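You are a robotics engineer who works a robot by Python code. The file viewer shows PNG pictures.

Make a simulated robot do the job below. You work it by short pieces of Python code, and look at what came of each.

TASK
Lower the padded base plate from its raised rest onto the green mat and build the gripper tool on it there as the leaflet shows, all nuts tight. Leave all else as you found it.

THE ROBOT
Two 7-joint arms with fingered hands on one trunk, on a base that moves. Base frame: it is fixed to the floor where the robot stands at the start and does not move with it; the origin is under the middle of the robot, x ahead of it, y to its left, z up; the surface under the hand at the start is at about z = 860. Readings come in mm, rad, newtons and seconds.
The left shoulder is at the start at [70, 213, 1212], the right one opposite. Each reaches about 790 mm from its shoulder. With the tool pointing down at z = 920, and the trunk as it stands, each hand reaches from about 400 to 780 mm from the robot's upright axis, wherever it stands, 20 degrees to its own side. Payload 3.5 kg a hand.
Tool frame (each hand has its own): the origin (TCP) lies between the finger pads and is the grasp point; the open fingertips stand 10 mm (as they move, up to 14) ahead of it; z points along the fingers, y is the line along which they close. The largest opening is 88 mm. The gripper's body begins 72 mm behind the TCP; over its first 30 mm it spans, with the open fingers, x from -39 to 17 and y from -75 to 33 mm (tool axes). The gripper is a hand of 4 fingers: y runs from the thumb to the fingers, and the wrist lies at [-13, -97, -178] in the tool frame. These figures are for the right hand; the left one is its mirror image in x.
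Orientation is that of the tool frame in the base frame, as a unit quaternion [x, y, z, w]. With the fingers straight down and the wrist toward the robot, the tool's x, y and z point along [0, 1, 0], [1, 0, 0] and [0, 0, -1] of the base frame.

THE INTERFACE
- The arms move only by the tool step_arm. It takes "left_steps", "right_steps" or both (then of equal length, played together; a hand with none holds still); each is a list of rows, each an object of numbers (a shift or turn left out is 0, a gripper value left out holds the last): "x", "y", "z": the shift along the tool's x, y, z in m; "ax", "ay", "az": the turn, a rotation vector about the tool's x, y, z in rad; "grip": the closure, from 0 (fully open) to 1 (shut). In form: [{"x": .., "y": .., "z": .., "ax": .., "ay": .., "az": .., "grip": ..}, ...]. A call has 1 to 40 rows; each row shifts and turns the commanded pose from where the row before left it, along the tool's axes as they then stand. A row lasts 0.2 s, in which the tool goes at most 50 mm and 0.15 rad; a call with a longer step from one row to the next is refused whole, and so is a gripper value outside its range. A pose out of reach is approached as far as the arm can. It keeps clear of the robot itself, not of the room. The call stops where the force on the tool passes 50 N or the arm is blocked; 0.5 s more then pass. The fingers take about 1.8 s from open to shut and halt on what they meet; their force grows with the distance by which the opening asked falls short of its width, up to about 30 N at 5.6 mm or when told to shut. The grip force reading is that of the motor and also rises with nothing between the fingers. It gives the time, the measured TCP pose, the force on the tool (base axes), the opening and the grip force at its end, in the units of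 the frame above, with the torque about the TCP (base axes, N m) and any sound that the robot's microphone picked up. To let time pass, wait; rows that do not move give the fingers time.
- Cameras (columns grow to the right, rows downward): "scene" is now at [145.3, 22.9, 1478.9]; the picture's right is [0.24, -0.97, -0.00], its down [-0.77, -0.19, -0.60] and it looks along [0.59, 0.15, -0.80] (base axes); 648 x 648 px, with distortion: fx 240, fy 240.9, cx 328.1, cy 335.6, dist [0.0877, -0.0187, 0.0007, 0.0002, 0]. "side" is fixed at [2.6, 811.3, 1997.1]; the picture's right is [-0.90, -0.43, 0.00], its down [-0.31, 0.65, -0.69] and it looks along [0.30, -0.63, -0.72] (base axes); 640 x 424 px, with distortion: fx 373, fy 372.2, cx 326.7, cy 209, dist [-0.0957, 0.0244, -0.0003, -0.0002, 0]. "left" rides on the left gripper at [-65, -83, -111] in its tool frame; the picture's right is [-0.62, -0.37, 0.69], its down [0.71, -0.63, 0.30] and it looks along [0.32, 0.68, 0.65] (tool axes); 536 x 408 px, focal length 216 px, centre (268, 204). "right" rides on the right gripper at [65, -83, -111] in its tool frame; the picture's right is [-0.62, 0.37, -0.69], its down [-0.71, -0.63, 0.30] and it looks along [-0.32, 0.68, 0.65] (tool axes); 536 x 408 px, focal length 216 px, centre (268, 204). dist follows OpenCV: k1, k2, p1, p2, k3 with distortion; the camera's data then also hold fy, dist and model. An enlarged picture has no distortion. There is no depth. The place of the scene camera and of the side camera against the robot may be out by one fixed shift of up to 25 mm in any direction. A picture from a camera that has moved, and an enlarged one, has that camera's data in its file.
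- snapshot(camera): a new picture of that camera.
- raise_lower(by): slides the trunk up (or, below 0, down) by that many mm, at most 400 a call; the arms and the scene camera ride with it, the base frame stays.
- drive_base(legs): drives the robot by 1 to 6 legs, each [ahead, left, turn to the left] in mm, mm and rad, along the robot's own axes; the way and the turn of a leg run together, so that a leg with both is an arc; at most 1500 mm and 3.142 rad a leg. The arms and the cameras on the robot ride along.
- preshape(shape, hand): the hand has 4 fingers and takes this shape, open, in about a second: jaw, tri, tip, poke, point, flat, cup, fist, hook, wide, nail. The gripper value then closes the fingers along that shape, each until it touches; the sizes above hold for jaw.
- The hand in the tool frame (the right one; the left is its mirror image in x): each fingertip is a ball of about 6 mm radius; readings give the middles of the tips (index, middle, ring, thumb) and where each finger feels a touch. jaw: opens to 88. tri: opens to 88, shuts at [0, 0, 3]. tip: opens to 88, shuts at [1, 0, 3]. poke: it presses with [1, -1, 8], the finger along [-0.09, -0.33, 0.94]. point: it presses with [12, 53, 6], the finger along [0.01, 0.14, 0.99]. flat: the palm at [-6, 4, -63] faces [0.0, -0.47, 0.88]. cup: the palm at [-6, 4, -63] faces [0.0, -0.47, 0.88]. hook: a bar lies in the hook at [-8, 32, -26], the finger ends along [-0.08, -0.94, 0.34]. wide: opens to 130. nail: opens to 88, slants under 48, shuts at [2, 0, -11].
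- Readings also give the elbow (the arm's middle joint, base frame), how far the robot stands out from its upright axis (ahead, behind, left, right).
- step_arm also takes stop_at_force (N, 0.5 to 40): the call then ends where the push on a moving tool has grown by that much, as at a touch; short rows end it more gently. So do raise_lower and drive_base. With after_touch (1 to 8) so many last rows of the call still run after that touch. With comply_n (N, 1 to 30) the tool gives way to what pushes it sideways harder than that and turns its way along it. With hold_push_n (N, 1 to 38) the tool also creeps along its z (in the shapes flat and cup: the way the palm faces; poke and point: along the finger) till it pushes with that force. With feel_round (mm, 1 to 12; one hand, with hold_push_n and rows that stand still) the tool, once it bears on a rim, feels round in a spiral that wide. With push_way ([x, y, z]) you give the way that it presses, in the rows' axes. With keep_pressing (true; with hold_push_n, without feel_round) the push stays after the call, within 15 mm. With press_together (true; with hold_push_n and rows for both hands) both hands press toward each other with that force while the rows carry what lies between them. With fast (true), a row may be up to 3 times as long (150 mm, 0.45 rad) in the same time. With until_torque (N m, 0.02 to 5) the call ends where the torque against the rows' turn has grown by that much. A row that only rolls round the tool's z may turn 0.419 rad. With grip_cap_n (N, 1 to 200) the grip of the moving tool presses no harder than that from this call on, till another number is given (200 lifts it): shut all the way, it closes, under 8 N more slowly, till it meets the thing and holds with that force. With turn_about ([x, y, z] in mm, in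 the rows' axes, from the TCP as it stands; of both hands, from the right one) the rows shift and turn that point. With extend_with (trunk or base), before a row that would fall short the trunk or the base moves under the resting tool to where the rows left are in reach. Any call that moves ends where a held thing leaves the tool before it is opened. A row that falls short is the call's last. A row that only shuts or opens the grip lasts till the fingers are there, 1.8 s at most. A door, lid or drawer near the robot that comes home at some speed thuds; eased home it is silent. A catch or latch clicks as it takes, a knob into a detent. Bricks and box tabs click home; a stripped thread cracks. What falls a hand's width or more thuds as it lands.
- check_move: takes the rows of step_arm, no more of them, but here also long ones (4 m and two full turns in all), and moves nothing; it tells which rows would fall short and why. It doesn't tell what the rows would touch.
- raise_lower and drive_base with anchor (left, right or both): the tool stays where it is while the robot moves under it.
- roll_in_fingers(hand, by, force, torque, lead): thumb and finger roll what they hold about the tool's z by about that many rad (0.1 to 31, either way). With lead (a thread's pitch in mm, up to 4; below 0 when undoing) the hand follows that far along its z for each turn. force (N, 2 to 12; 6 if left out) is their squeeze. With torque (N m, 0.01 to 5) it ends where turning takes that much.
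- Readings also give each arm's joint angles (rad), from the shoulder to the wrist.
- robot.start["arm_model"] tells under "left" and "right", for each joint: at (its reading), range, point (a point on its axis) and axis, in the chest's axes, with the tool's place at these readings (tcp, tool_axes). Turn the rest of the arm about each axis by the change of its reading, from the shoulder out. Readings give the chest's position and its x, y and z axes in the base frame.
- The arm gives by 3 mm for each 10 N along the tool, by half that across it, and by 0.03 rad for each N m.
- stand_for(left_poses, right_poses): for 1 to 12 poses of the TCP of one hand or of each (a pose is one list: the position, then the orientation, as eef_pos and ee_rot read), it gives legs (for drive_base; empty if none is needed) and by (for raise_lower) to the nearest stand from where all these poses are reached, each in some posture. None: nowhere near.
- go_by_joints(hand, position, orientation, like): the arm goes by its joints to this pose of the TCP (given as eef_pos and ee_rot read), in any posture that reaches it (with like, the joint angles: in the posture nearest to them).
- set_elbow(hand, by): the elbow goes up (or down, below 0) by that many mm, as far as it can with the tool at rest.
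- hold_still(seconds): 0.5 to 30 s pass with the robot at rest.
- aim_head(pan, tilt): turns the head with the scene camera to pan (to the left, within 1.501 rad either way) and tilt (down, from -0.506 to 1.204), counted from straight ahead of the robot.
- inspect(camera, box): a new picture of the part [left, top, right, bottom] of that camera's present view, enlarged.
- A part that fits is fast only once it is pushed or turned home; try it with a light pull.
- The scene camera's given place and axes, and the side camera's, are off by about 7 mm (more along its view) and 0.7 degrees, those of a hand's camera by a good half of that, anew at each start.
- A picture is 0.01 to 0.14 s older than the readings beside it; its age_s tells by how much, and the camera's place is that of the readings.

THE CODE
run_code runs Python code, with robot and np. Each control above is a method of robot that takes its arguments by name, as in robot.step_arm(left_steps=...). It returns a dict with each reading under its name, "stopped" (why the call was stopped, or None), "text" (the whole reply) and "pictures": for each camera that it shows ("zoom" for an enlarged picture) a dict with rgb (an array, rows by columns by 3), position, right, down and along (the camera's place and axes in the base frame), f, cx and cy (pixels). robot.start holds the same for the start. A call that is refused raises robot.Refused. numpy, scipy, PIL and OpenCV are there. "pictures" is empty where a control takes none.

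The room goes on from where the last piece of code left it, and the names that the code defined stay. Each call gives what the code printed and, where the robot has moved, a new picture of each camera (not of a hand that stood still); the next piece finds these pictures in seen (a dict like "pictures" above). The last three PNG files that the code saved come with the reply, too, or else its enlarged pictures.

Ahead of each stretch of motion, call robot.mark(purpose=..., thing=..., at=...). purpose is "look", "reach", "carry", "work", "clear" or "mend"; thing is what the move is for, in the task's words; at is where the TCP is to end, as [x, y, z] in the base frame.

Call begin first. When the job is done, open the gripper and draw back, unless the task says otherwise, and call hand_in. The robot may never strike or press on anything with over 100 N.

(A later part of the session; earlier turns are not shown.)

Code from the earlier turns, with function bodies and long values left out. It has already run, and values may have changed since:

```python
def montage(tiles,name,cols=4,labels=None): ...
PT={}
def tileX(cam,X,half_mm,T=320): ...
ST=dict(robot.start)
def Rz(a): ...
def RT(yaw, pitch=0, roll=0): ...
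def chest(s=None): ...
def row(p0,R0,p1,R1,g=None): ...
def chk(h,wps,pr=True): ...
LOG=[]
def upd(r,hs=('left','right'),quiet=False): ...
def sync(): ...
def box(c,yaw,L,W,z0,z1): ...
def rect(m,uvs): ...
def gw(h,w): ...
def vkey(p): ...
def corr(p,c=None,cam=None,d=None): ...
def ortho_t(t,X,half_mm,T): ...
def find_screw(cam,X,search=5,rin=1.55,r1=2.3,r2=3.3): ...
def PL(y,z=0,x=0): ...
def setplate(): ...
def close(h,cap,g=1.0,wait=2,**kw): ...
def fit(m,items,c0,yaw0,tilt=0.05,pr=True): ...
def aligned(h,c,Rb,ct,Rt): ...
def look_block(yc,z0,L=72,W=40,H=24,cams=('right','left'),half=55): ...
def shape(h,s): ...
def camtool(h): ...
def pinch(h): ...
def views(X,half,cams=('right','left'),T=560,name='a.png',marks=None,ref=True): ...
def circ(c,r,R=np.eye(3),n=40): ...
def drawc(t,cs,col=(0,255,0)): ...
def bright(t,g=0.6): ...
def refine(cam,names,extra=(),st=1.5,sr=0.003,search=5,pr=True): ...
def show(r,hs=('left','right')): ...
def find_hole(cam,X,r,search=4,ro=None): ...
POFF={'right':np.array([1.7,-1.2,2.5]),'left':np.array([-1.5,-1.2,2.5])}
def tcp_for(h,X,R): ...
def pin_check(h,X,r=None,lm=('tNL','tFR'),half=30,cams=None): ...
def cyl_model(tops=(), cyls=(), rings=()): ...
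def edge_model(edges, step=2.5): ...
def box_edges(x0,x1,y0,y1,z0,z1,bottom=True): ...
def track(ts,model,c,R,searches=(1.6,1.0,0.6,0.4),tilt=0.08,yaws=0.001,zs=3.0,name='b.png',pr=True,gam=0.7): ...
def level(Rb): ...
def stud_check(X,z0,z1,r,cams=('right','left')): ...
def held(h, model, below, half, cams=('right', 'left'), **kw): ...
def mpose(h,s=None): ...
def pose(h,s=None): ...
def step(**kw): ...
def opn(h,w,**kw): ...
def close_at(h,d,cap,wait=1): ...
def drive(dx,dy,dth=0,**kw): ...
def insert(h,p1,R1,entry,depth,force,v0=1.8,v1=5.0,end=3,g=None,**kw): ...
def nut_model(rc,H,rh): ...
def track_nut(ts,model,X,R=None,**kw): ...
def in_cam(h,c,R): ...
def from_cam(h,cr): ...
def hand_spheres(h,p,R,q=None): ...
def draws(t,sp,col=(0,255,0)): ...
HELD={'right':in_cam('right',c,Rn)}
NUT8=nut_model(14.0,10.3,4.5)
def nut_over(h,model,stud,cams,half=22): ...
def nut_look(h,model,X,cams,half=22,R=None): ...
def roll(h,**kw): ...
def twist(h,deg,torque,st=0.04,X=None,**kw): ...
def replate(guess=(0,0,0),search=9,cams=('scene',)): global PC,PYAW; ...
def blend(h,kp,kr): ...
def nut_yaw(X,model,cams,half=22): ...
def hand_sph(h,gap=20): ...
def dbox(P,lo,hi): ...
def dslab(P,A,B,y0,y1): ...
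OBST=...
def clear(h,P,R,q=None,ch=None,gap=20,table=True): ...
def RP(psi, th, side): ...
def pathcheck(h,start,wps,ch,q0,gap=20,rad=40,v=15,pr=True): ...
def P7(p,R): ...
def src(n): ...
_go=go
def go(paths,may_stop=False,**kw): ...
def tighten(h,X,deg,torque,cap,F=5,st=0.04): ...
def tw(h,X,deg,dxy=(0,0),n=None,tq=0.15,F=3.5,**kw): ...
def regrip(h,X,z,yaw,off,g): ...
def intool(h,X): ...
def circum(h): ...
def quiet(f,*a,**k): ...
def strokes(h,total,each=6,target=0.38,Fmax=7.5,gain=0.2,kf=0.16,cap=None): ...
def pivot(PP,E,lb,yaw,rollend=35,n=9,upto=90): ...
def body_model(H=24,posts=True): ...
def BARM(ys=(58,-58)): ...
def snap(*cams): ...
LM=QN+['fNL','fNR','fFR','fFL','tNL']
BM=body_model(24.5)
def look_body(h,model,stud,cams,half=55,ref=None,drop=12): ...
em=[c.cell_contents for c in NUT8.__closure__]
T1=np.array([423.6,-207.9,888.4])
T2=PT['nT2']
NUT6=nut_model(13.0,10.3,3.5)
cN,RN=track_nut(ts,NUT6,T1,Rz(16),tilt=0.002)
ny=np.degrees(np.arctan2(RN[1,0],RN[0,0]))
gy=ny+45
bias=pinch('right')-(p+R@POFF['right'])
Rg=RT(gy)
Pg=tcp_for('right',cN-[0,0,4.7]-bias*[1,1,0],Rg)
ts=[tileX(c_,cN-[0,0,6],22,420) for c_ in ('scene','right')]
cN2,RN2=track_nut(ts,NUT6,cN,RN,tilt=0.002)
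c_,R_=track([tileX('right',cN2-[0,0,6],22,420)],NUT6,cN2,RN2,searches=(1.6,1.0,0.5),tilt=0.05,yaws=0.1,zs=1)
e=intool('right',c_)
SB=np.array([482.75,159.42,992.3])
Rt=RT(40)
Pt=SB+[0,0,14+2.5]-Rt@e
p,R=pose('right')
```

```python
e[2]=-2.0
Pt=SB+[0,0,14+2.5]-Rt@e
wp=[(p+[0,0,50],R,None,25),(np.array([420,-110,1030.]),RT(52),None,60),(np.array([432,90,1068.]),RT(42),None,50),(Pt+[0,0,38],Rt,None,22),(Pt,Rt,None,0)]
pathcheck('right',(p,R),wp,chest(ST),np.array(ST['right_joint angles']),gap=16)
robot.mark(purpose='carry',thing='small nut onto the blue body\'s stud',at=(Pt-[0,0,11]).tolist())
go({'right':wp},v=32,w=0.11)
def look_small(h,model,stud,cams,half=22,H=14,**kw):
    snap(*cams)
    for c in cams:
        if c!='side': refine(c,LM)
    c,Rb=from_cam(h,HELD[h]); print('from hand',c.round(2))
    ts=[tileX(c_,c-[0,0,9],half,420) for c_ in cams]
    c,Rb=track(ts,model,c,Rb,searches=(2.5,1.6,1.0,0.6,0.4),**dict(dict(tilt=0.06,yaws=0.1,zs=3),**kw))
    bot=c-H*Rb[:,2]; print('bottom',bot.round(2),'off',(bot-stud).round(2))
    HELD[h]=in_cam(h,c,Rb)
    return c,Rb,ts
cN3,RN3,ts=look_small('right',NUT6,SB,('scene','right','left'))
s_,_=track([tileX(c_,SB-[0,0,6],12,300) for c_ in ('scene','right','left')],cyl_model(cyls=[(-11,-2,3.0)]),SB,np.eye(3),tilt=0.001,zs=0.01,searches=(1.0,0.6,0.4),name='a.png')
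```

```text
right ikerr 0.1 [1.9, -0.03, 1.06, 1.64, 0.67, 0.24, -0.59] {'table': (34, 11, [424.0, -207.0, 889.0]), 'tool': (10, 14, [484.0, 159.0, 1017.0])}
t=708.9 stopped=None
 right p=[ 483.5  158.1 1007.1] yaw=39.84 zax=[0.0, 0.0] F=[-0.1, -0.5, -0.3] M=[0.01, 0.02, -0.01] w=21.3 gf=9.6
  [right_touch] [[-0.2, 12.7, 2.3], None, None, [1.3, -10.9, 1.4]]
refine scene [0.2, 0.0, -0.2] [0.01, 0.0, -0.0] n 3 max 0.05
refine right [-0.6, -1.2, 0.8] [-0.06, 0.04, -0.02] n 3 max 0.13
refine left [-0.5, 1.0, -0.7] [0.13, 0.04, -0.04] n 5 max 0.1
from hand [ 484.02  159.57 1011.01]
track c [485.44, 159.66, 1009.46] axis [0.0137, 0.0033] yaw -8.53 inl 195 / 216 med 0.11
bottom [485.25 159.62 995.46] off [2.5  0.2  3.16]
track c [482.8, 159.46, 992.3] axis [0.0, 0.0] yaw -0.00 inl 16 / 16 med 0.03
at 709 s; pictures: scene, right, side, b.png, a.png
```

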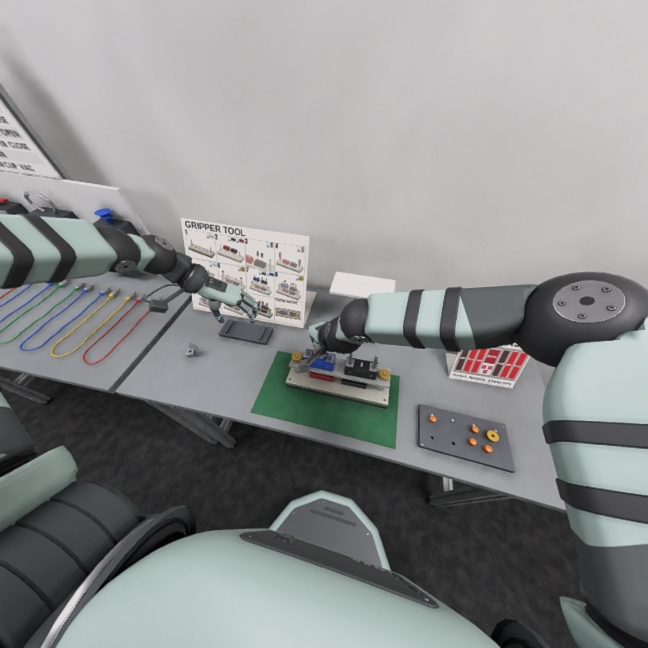

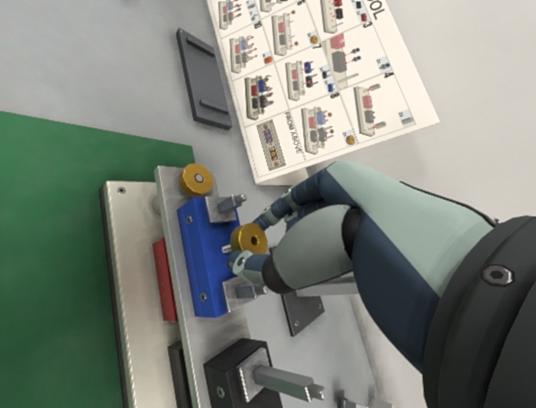

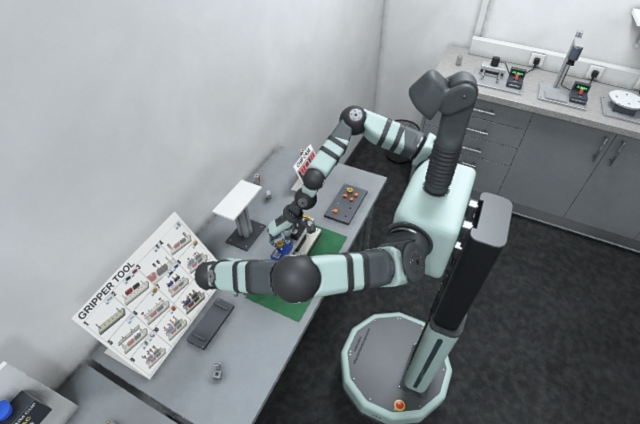

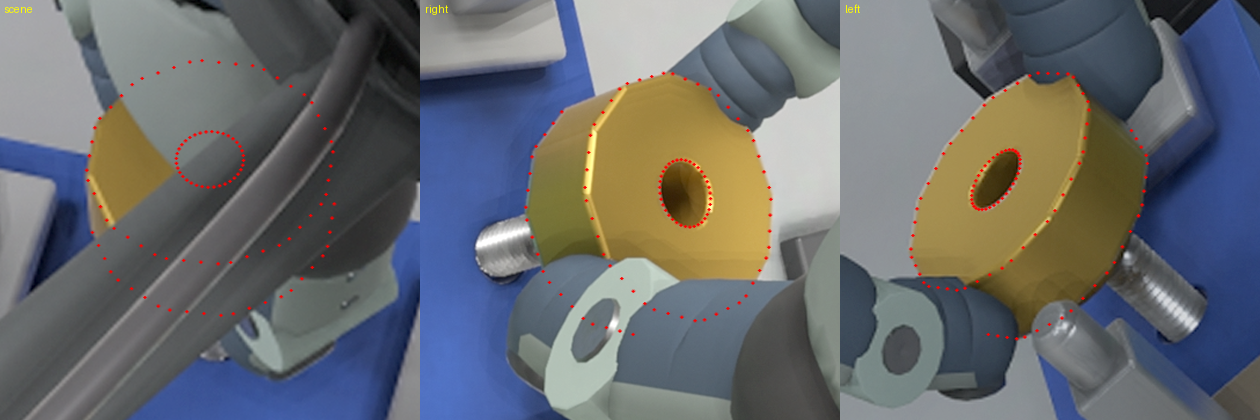

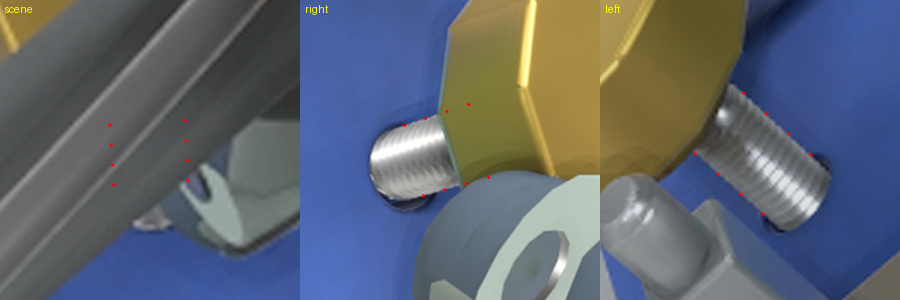

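```python
p,R=pose('right'); p1=p+np.array([-2.6,-0.15,0])
r=insert('right',p1,R,entry=15,depth=14,force=3,v0=1.5)
cN4,RN4,ts=look_small('right',NUT6,SB,('right','left'))
print(intool('right',cN4))
```

```text
t=712.0 stopped=stopped in row 12 (right hand): the force on the tool changed by as much as was asked; the commanded pose now lies on the row's line, as far along as the tool got
 right p=[483.3 158.6 995.3] yaw=39.84 zax=[0.0, 0.0] F=[-0.6, -0.5, 0.6] M=[-0.01, -0.03, 0.02] w=20.6 gf=10.6
  [right_touch] [[0.3, 13.6, 2.5], None, None, [1.1, -11.2, 2.2]]
went down 11.7 of 14
refine right [0.7, -1.9, 0.7] [-0.08, -0.02, 0.01] n 3 max 0.13
refine left [-0.4, 1.0, -0.6] [0.14, 0.04, -0.05] n 5 max 0.14
from hand [483.11 159.2  997.39]
track c [482.82, 159.47, 997.67] axis [0.0008, 0.0022] yaw -10.57 inl 166 / 184 med 0.12
bottom [482.8  159.44 983.67] off [ 0.05  0.02 -8.63]
[ 0.75  0.74 -2.61]
at 712 s; pictures: scene, right, side, b.png
```

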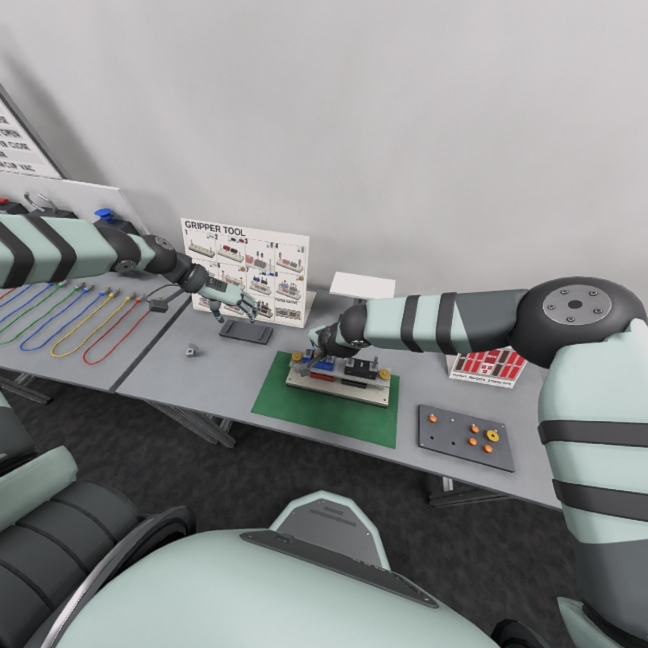

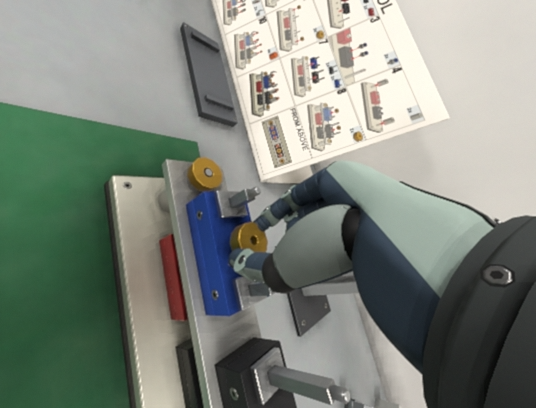

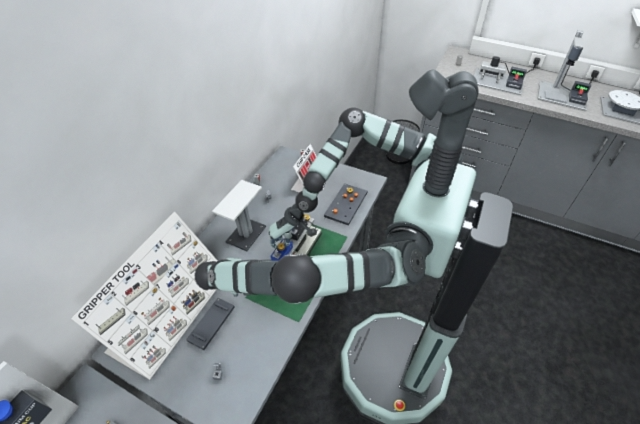

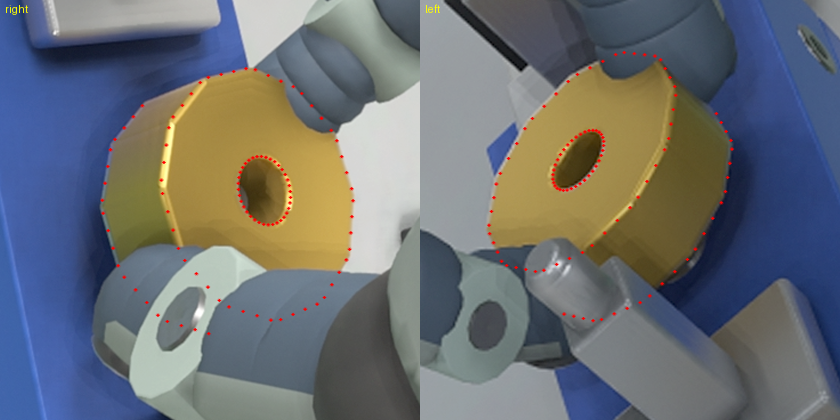

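```python
robot.mark(purpose='work',thing='screw the small nut down on the blue body',at=[483.3,158.6,991.8])
r=roll('right',by=9.4,force=7,torque=0.1,lead=1.25)
cN5,RN5=nut_look('right',NUT6,cN4-[0,0,1.8],('right','left'),R=None)
print(intool('right',cN5))
```

```text
t=742.2 stopped=None
 right p=[480.4 156.7 993.1] yaw=39.84 zax=[0.0, 0.0] F=[-0.1, -0.1, -0.2] M=[-0.01, -0.02, -0.02] w=25.8 gf=0.1
  [fingers rolled] 9.442
  [strokes] 15
track c [482.87, 159.26, 995.92] axis [0.001, 0.0167] yaw 29.92 inl 179 / 189 med 0.12
pinch-nut top [-1.96 -0.97 -5.47]
[ 0.79  1.23 -2.77]
at 742 s; pictures: scene, right, side, b.png
```

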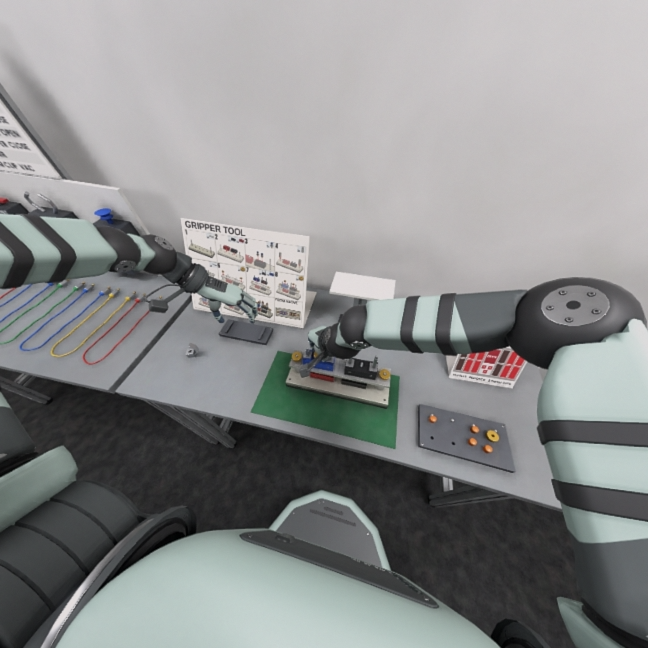

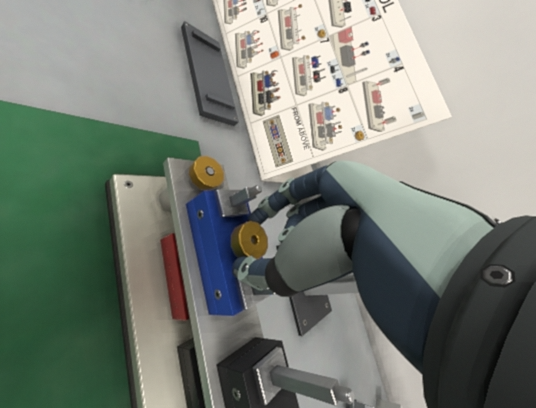

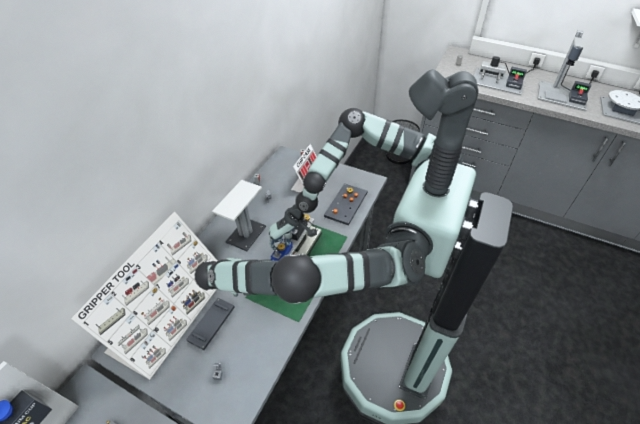

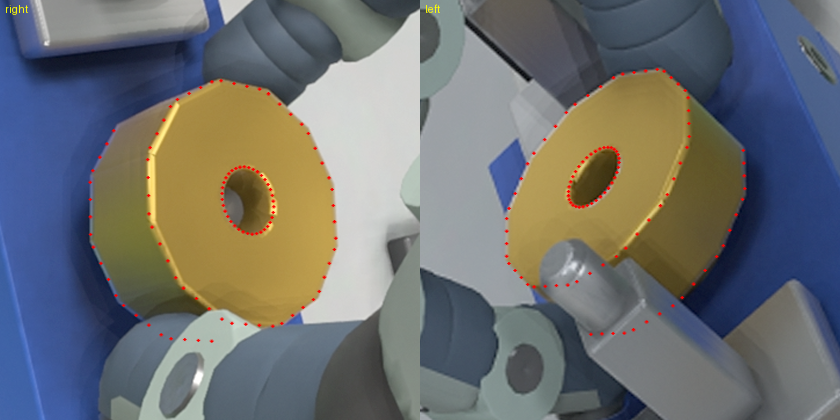

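```python
r=roll('right',by=12,force=10,lead=1.25)
print(r['stopped'],[ (k,r[k]) for k in r if not k.startswith(('left','right','text','pictures','chest','trunk','robot','stands','head'))])
cN6,RN6=nut_look('right',NUT6,cN5-[0,0,1.9],('right','left'),R=None)
print(intool('right',cN6))
```

```text
t=809.7 stopped=None
 right p=[480.9 157.4 992.9] yaw=17.41 zax=[0.0016, -0.0012] F=[-1.3, -0.6, 0.3] M=[0.01, 0.0, 0.01] w=75.3 gf=0.1
  [right_mean force] [-0.25, 0.15, 0.6]
  [fingers rolled] 3.142
  [strokes] 7
None [('stopped', None), ('time', 809.7), ('fingers rolled', 3.142), ('strokes', 7)]
track c [482.71, 159.65, 995.78] axis [0.0026, 0.0084] yaw 4.32 inl 192 / 202 med 0.09
pinch-nut top [-0.92 -0.37 -6.65]
[ 1.37  0.09 -3.95]
at 810 s; pictures: scene, right, side, b.png
```

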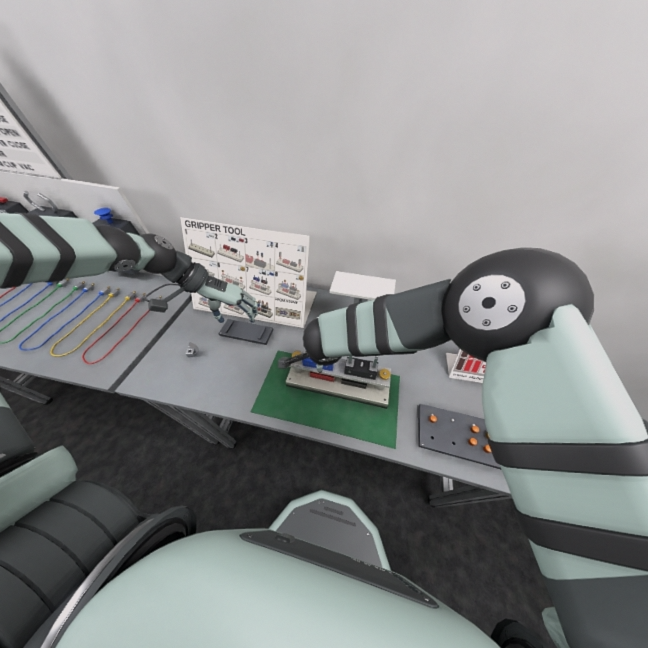

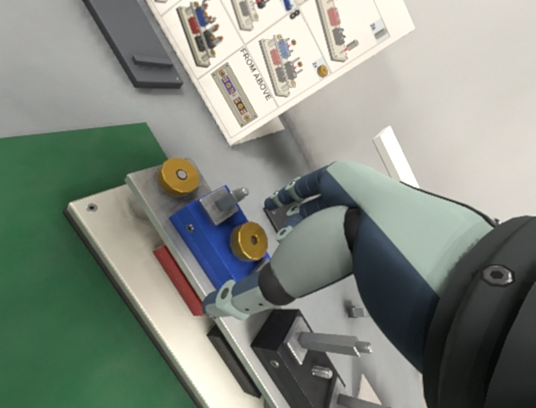

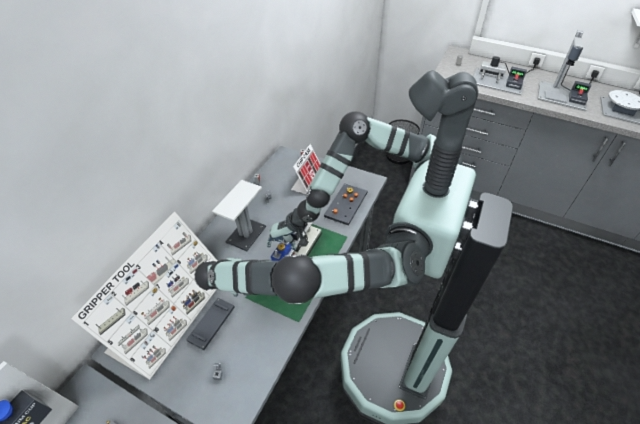

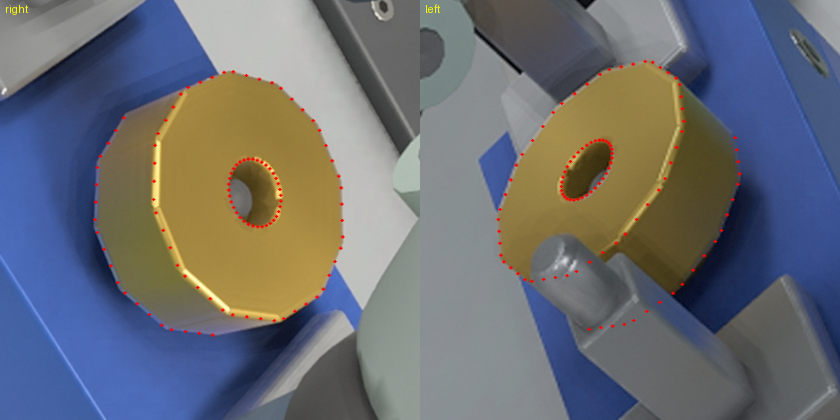

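```python
print(LOG[-1])
sync()
X=cN6-[0,0,12]
montage([bright(tileX(c_,X,26,560),0.6) for c_ in ('left','right','side')],'a.png',cols=3)
ts=[tileX(c_,np.array([482.75,159.42,975]),58,560) for c_ in ('left','right')]
cB7,RB7=track(ts,BM,np.array([482.75,159.42,980]),Rz(0.45),searches=(2.5,1.2,0.6),tilt=0.02,yaws=0.02,zs=3)
```

```text
time: 809.7
left_eef_pos: [490.1, 370.0, 1069.4]
left_ee_rot: [0.988, 0.156, 0.0, 0.002]
left_ft_force: [0.2, 0.4, -0.1]
left_mean force: [-0.01, 0.02, -0.14]
left_moment: [0.0, -0.01, 0.0]
left_grip_width: 62.4
left_gripper_force: 0.1
left_shape: jaw
left_fingertips: [[-5.0, 37.3, 3.7], [10.3, 37.2, 2.7], [22.7, 37.7, 0.3], [-0.3, -38.1, 1.9]]
left_joint angles: [2.484, 0.824, 0.091, 1.62, 0.07, -0.833, -1.772]
left_elbow: [220.9, 468.8, 1407.0]
right_eef_pos: [480.9, 157.4, 992.9]
right_ee_rot: [0.592, 0.806, 0.0, 0.001]
right_ft_force: [-1.3, -0.6, 0.3]
right_mean force: [-0.25, 0.15, 0.6]
right_moment: [0.01, 0.0, 0.01]
right_grip_width: 75.3
right_gripper_force: 0.1
right_shape: tip
right_fingertips: [[0.1, 43.3, 3.4], [-7.7, -3.4, -39.6], [-21.3, -6.1, -45.4], [-0.1, -44.1, 2.8]]
right_joint angles: [2.087, -0.319, 0.85, 1.632, 0.716, 0.208, 0.094]
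right_elbow: [318.8, -57.5, 1383.0]
trunk travel left (down, up): [-829.0, 11.0]
robot x, y, heading: [1.5, 40.2, -0.004]
stands out: [535.0, 265.0, 498.0, 277.0]
chest position: [7.2, 44.2, 1266.8]
chest axes: [[1.0, -0.002, -0.0032], [0.002, 1.0, -0.0021], [0.0032, 0.0021, 1.0]]
head pan, tilt: [0.243, 0.92]
fingers rolled: 3.142
strokes: 7
track c [482.87, 159.7, 979.74] axis [-0.0035, -0.0001] yaw 1.63 inl 263 / 319 med 0.16
at 810 s; pictures: a.png, b.png
```

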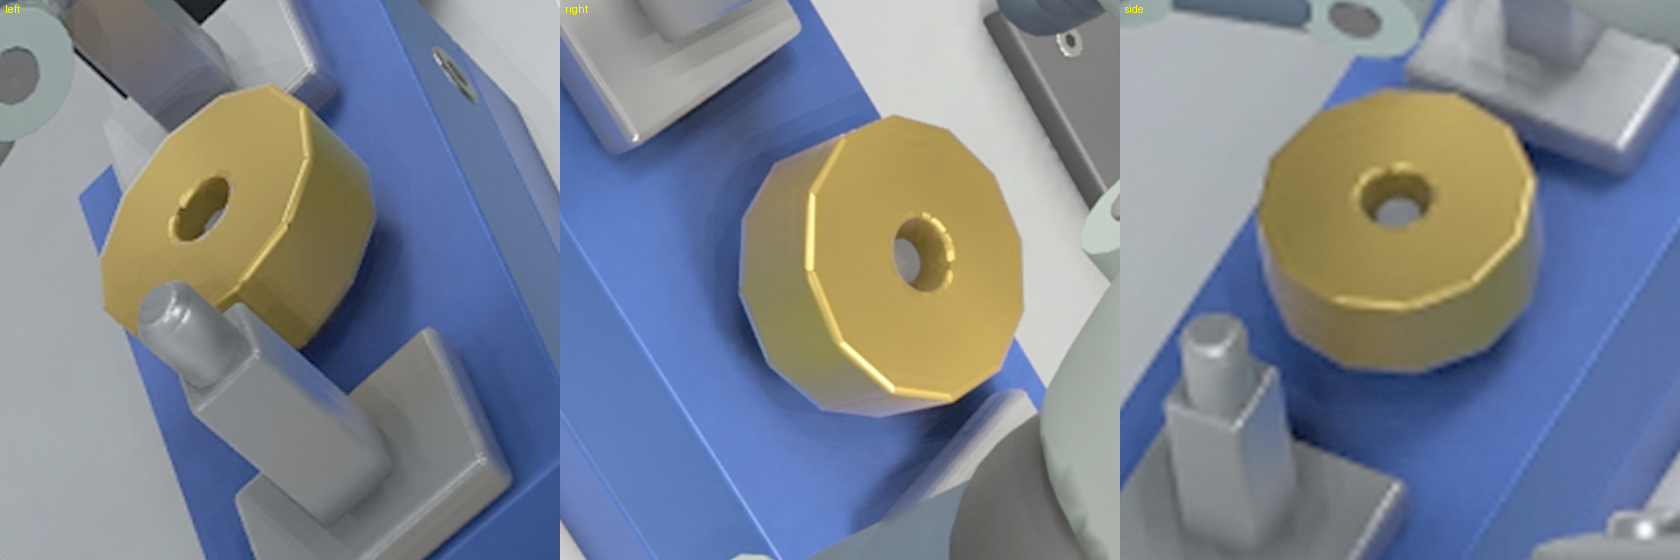

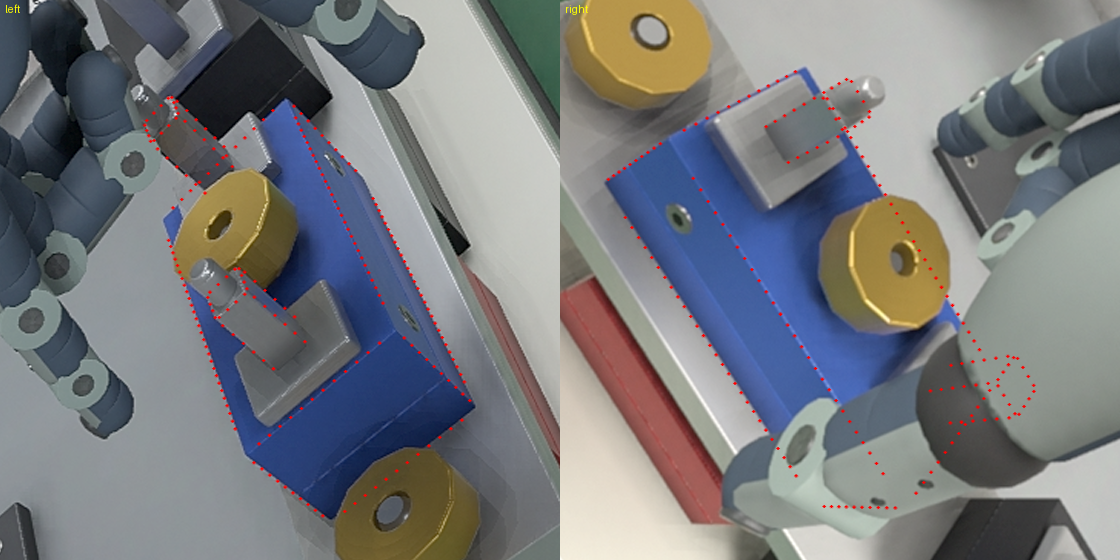

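```python
for c_ in ('scene','left'): refine(c_,LM+['tFR'])
T2=PT['nT2']
tl=[tileX('left',T2-[0,0,9],20,560),tileX('scene',T1-[0,0,14],20,560),tileX('left',T1-[0,0,14],20,560)]
montage([bright(t,0.5) for t in tl],'a.png',cols=3)
ts=[tileX(c_,T2-[0,0,6],22,420) for c_ in ('scene','left','side')]
cT2,RT2=track_nut(ts[1:],NUT6,T2,None,tilt=0.002)
```

```text
refine scene [0.2, -0.1, -0.3] [0.02, -0.0, -0.02] n 3 max 0.05
refine left [-0.2, 0.8, -0.7] [0.14, 0.05, -0.05] n 6 max 0.1
track c [420.41, -300.07, 888.53] axis [-0.0032, -0.0082] yaw -11.18 inl 202 / 209 med 0.10
at 810 s; pictures: a.png, b.png
```

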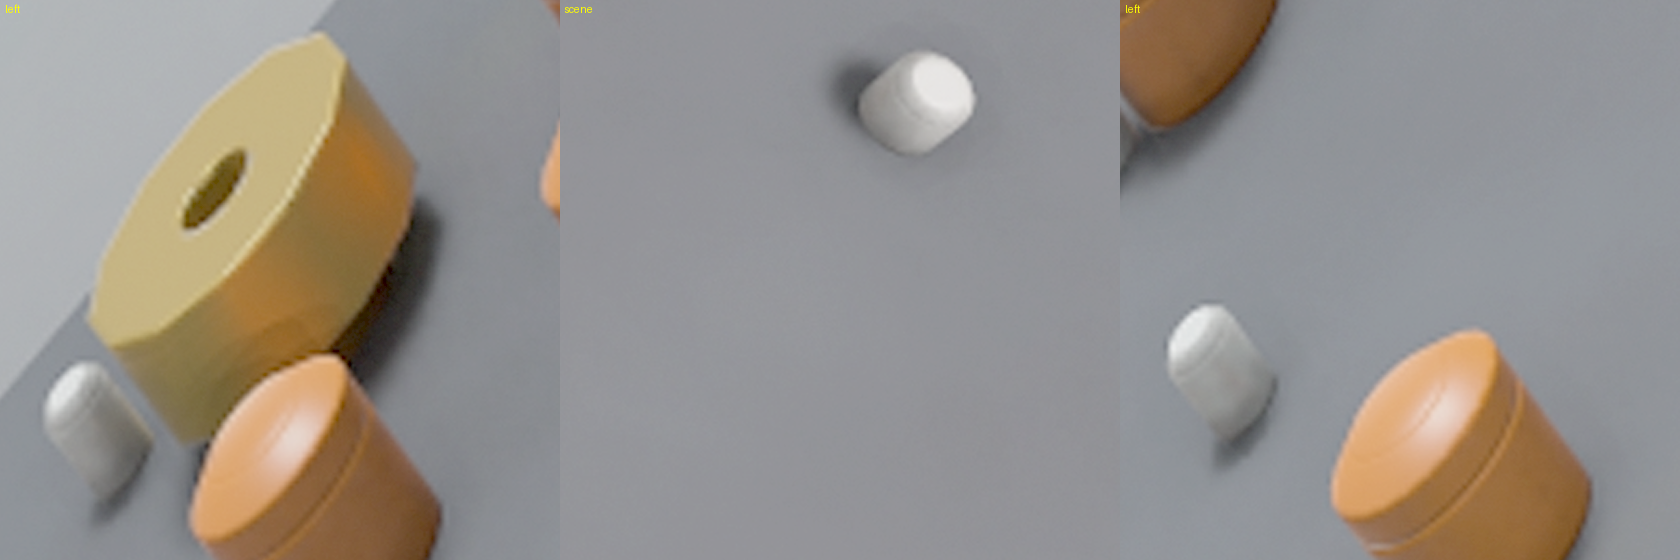

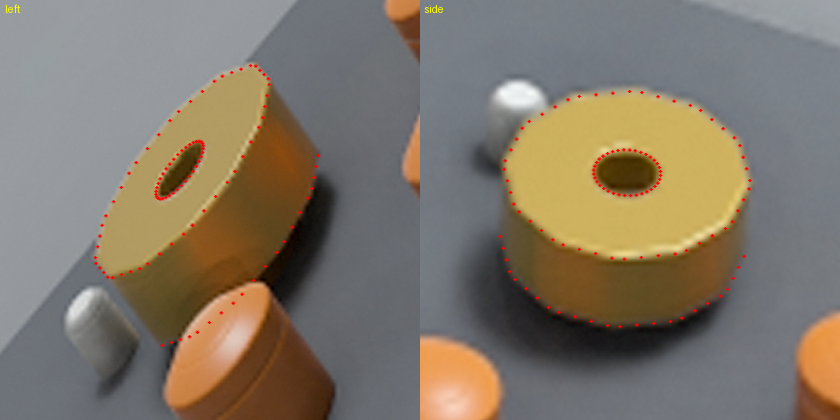

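```python
p,R=pose('right'); e=intool('right',cN6)
d=R@np.array([e[0]-1.0,e[1]+0.3,0])+[0,0,1.0]
rw=row(p,R,p+d,R); rw['grip']=gw('right',33)
upd(step(right_steps=[rw,{'x':0}]),('right',))
r=roll('right',by=6.3,force=7,torque=0.1,lead=1.25)
print(r['stopped'],[ (k,r[k]) for k in r if not k.startswith(('left','right','text','pictures','chest','trunk','robot','stands','head'))])
cN7,RN7=nut_look('right',NUT6,cN6-[0,0,1.0],('right','left'),R=None)
print(intool('right',cN7))
```

```text
t=810.6 stopped=None
 right p=[482.9 158.5 993.3] yaw=17.41 zax=[0.0, 0.0] F=[-0.4, 0.1, -0.2] M=[-0.03, -0.01, 0.01] w=43.2 gf=0.2
t=835.8 stopped=None
 right p=[482.4 157.2 992.3] yaw=17.41 zax=[0.0, 0.0] F=[-0.1, 0.2, 0.1] M=[0.02, 0.03, -0.03] w=23.5 gf=0.0
  [right_mean force] [1.62, 0.44, -0.05]
  [fingers rolled] 6.388
  [strokes] 11
None [('stopped', None), ('time', 835.8), ('fingers rolled', 6.388), ('strokes', 11)]
track c [482.65, 159.69, 994.55] axis [0.0064, 0.0131] yaw -6.62 inl 187 / 199 med 0.10
pinch-nut top [-0.52 -0.66 -5.64]
[ 1.77 -0.2  -2.94]
at 836 s; pictures: scene, right, side, b.png
```

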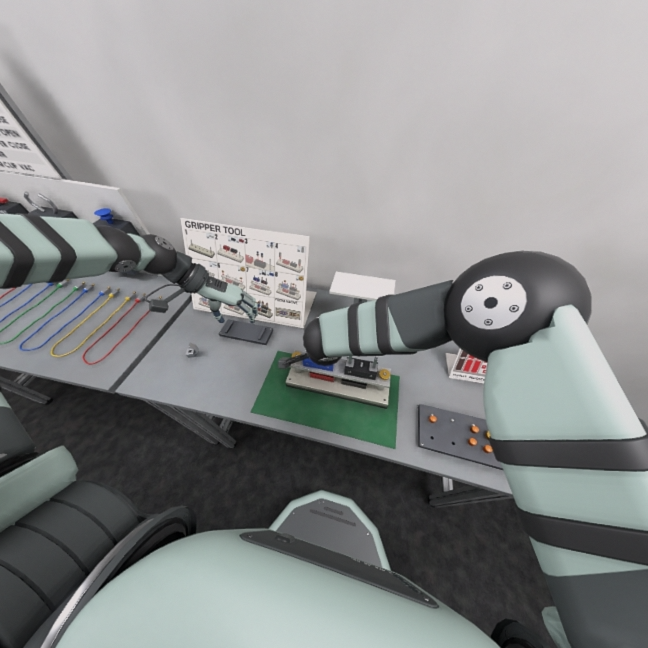

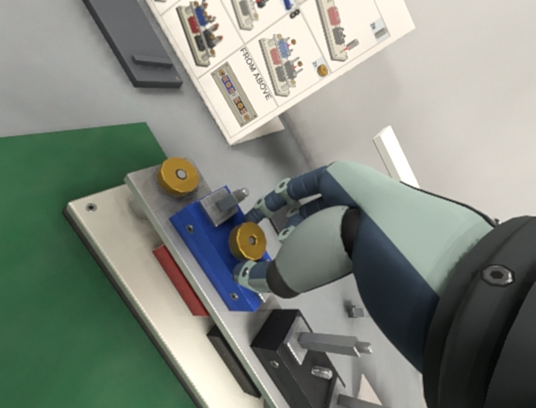

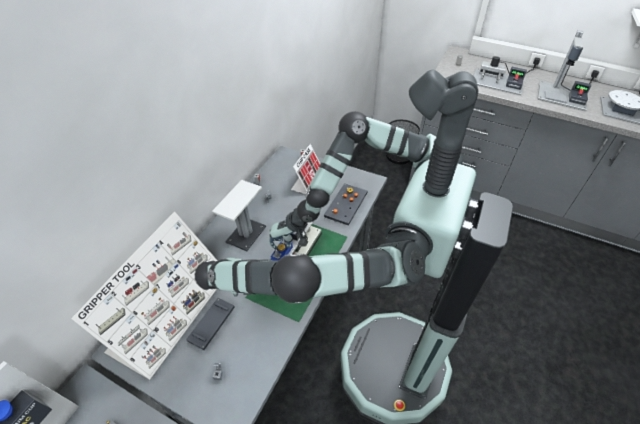

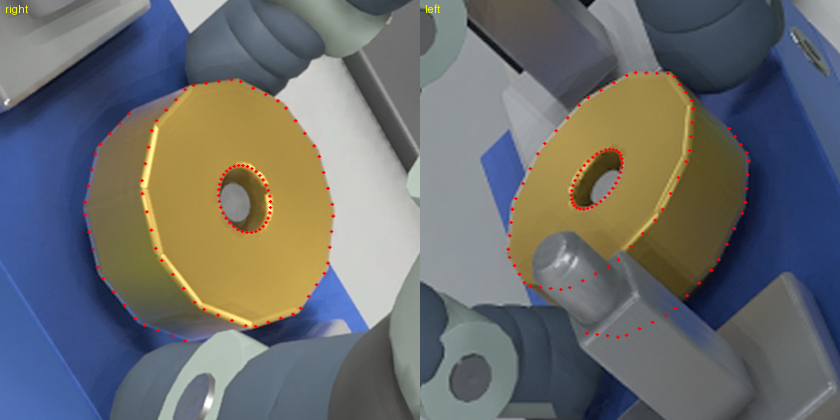

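```python
r=roll('right',by=4.6,force=7,torque=0.08,lead=1.25)
print(r['stopped'],[ (k,r[k]) for k in r if not k.startswith(('left','right','text','pictures','chest','trunk','robot','stands','head'))])
cN8,RN8=nut_look('right',NUT6,cN7-[0,0,0.7],('right','left'),R=None)
print(intool('right',cN8))
```

```text
t=858.5 stopped=the twist at the wrist rose to the torque asked for
 right p=[481.1 157.2 991. ] yaw=17.41 zax=[0.0016, -0.0012] F=[0.1, 0.2, -0.5] M=[0.02, 0.03, 0.02] w=22.0 gf=0.1
  [right_mean force] [-1.23, -0.3, 0.13]
  [fingers rolled] 4.485
  [strokes] 10
the twist at the wrist rose to the torque asked for [('stopped', 'the twist at the wrist rose to the torque asked for'), ('time', 858.5), ('fingers rolled', 4.485), ('strokes', 10)]
track c [482.72, 159.45, 993.79] axis [0.0, 0.0129] yaw 2.13 inl 180 / 190 med 0.12
pinch-nut top [-0.82 -0.26 -5.37]
[ 1.3  -0.04 -2.67]
at 859 s; pictures: scene, side, b.png
```

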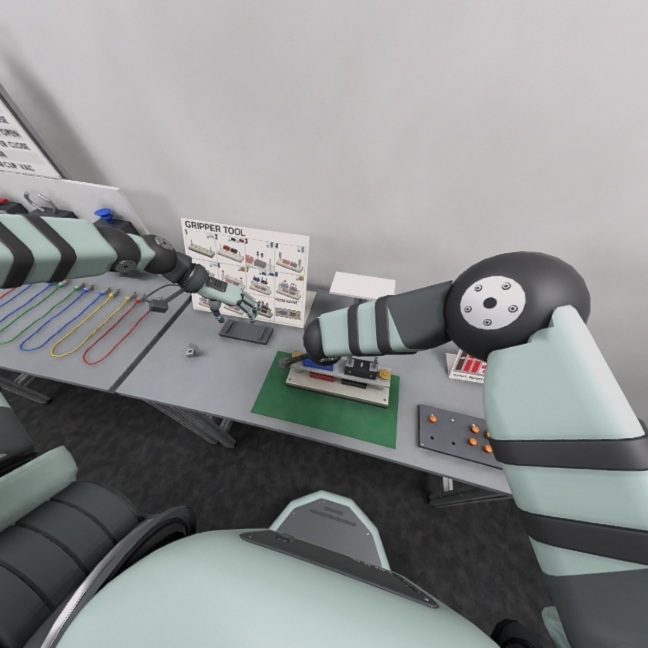

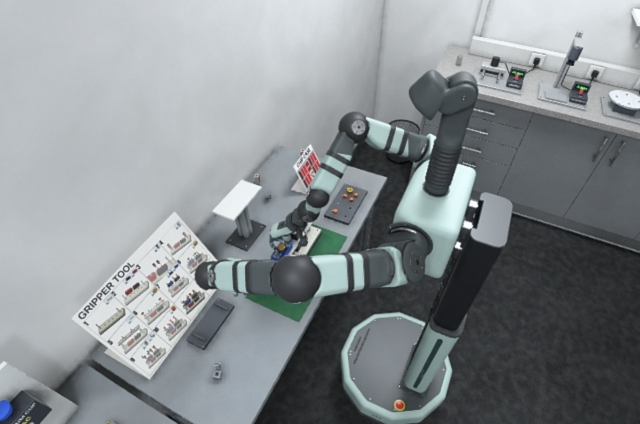

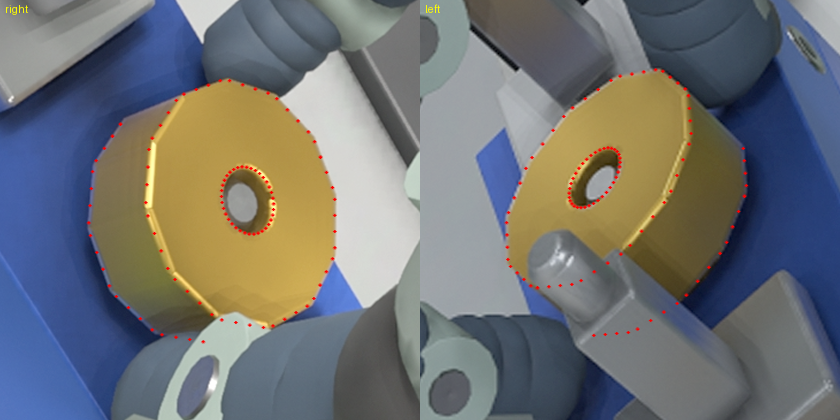

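```python
shape('left','tri')
N6=np.array([482.75,159.45,993.8])
RtL=RT(31); PtL=np.array([N6[0],N6[1],993.2])-RtL@np.array([0.5,-2.0,0])
Rg=RT(33.8); Pg=tcp_for('right',cT2-[0,0,4.7]-np.array([1.0,0.9,0]),Rg)
p,R=pose('right'); pl,Rl=pose('left')
wr=[(p+[0,0,45],R,gw('right',40),20),(np.array([425,70,1068.]),RT(30),None,50),(np.array([420,-200,1030.]),RT(34),None,60),(Pg+[0,0,45],Rg,gw('right',42),25),(Pg+[0,0,1],Rg,gw('right',37),0)]
wl=[(np.array([485,290,1068.]),RT(-25),gw('left',60),60),(PtL+[0,10,55],RT(25),gw('left',40),25),(PtL+[0,0,25],RtL,gw('left',37),10),(PtL+[0,0,2],RtL,gw('left',36),0)]
ch=chest(ST)
pathcheck('right',(p,R),wr,ch,np.array(ST['right_joint angles']),gap=22)
pathcheck('left',(pl,Rl),wl,ch,np.array(ST['left_joint angles']),gap=22)
PS=go({'right':wr,'left':wl},v=30,w=0.12,dry=True)
def gap2(PS):
    m=1e9
    for (a,Ra),(b,Rb_) in zip(PS['left'],PS['right']):
        La,ra=hand_sph('left',25);Lb,rb=hand_sph('right',25)
        D=np.linalg.norm((a+La@Ra.T)[:,None]-(b+Lb@Rb_.T)[None],axis=2)-ra[:,None]-rb[None]; m=min(m,D.min())
    return m
print(gap2(PS))
```

```text
t=859.5 stopped=None
 left p=[ 490.   370.  1069.4] yaw=-72.05 zax=[0.0006, -0.004] F=[-0.3, 0.4, -0.5] M=[-0.01, -0.03, -0.01] w=86.4 gf=0.0
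[[-7.6, 48.0, 3.5], [8.1, 48.4, 2.7], [21.1, -6.5, -41.6], [0.0, -49.6, 1.2]]
right ikerr 0.1 [2.08, 1.23, 0.23, 1.88, 0.06, 0.0, -1.69] {'tool': (-1, 10, [481.0, 157.0, 993.0]), 'table': (33, 11, [421.0, -302.0, 888.0])}
left ikerr 0.1 [2.19, -0.09, 0.63, 1.98, 0.96, 0.17, 0.85] {'tool': (1, 10, [485.0, 160.0, 995.0])}
23 every row is in reach
left fingertips at the last pose, as now bent (base frame): [[529.0, 179.0, 993.0], [522.0, 192.0, 993.0], [468.0, 175.0, 1038.0], [441.0, 134.0, 995.0]]
right fingertips at the last pose, as now bent (base frame): [[439.0, -289.0, 883.0], [423.0, -308.0, 926.0], [428.0, -321.0, 932.0], [403.0, -313.0, 884.0]]
Traceback (most recent call last):
  File "code166", line 11, in <module>
    PS=go({'right':wr,'left':wl},v=30,w=0.12,dry=True)
  File "code105", line 4, in go
    if isinstance(r,dict) and r['stopped'] and not may_stop and 'stop_at_force' not in kw: raise RuntimeError('stopped: '+r['stopped'])
                              ~^^^^^^^^^^^
KeyError: 'stopped'
at 859 s; pictures: scene, right, left, side
```

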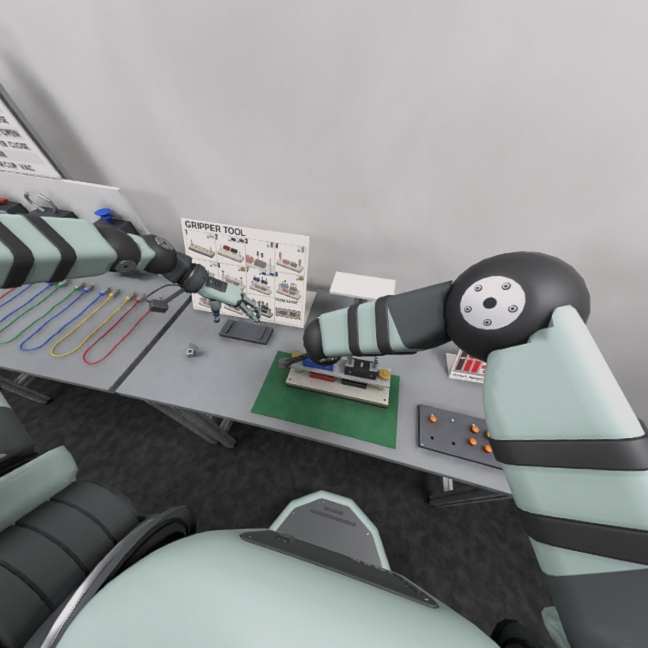

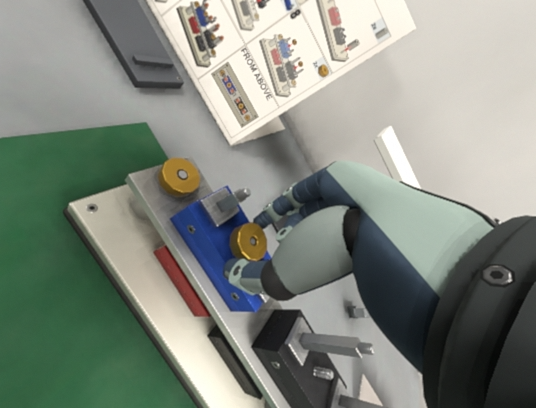

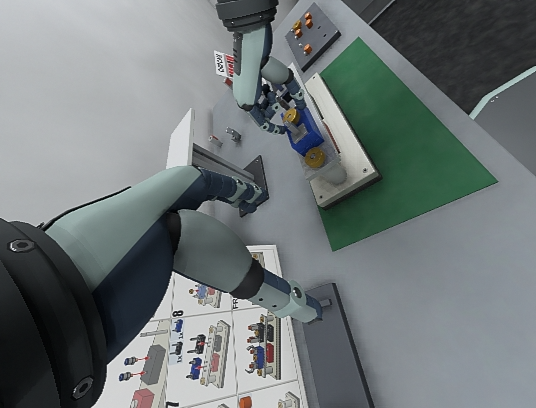

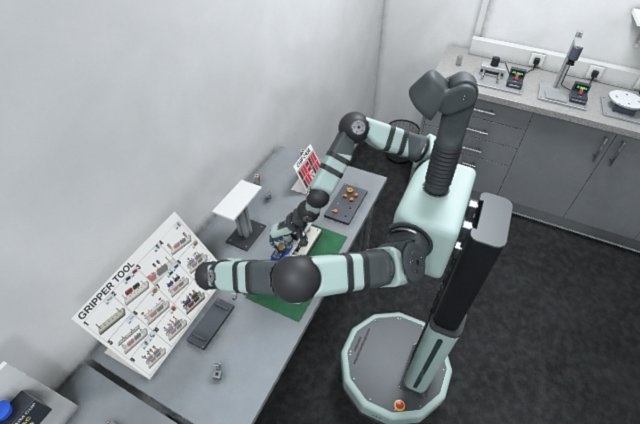

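```python
def go(paths,may_stop=False,**kw):
    r=_go(paths,**kw)
    if not kw.get('dry') and r['stopped'] and not may_stop and 'stop_at_force' not in kw: raise RuntimeError('stopped: '+r['stopped'])
    return r
def gap2(PS):
    m=1e9
    for (a,Ra),(b,Rb_) in zip(PS['left'],PS['right']):
        La,ra=hand_sph('left',25);Lb,rb=hand_sph('right',25)
        D=np.linalg.norm((a+La@Ra.T)[:,None]-(b+Lb@Rb_.T)[None],axis=2)-ra[:,None]-rb[None]; m=min(m,D.min())
    return m
PS=quiet(go,{'right':wr,'left':wl},v=28,w=0.11,dry=True); g=gap2(PS); print(g); assert g>40
robot.mark(purpose='reach',thing='left hand: small nut on the blue body, to tighten it; right hand: second small nut on the tray',at=PtL.tolist())
go({'right':wr,'left':wl},v=28,w=0.11)
cN9,RN9=nut_look('left',NUT6,N6,('left','side'),R=RN8)
print('nut in left tool',intool('left',N6),ST['left_fingertips'])
snap('right','scene'); refine('right',LM+['tFR']); refine('scene',LM+['tFR'])
ts=[tileX(c_,cT2-[0,0,6],22,420) for c_ in ('scene','right')]
cT3,RT3=track_nut(ts,NUT6,cT2,RT2,tilt=0.002,name='c.png'); print('nut top in right tool',intool('right',cT3),ST['right_fingertips'])
```

```text
141.69428316276597
t=865.7 stopped=None
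 right p=[ 421.  -300.2  885.9] yaw=33.69 zax=[0.0009, 0.0018] F=[0.1, 0.2, -0.5] M=[0.02, -0.01, -0.02] w=35.6 gf=0.0
 left p=[482.9 161.7 995.7] yaw=30.92 zax=[0.0027, 0.0008] F=[0.1, -0.7, 0.5] M=[-0.06, 0.04, -0.04] w=35.9 gf=0.1
track c [482.53, 158.92, 994.04] axis [-0.01, 0.0126] yaw 1.52 inl 163 / 177 med 0.15
pinch-nut top [ 0.76  1.71 -0.38]
nut in left tool [-2.24 -2.27  2.36] [[-6.2, 24.2, 3.2], [8.6, 24.4, 2.6], [20.9, -6.1, -46.5], [0.1, -24.9, 2.7]]
refine right [-0.6, -0.7, -0.6] [-0.03, 0.08, -0.08] n 3 max 0.1
refine scene [0.4, 0.1, -0.1] [-0.0, 0.03, -0.01] n 5 max 0.16
track c [420.36, -301.08, 888.03] axis [-0.0029, -0.0077] yaw -11.26 inl 147 / 171 med 0.18
nut top in right tool [-1.82 -1.94 -2.73] [[-0.3, 23.3, 3.9], [-7.3, -3.8, -40.6], [-21.1, -6.4, -46.2], [-0.2, -25.6, 2.2]]
at 866 s; pictures: scene, right, left, side, b.png, c.png
```

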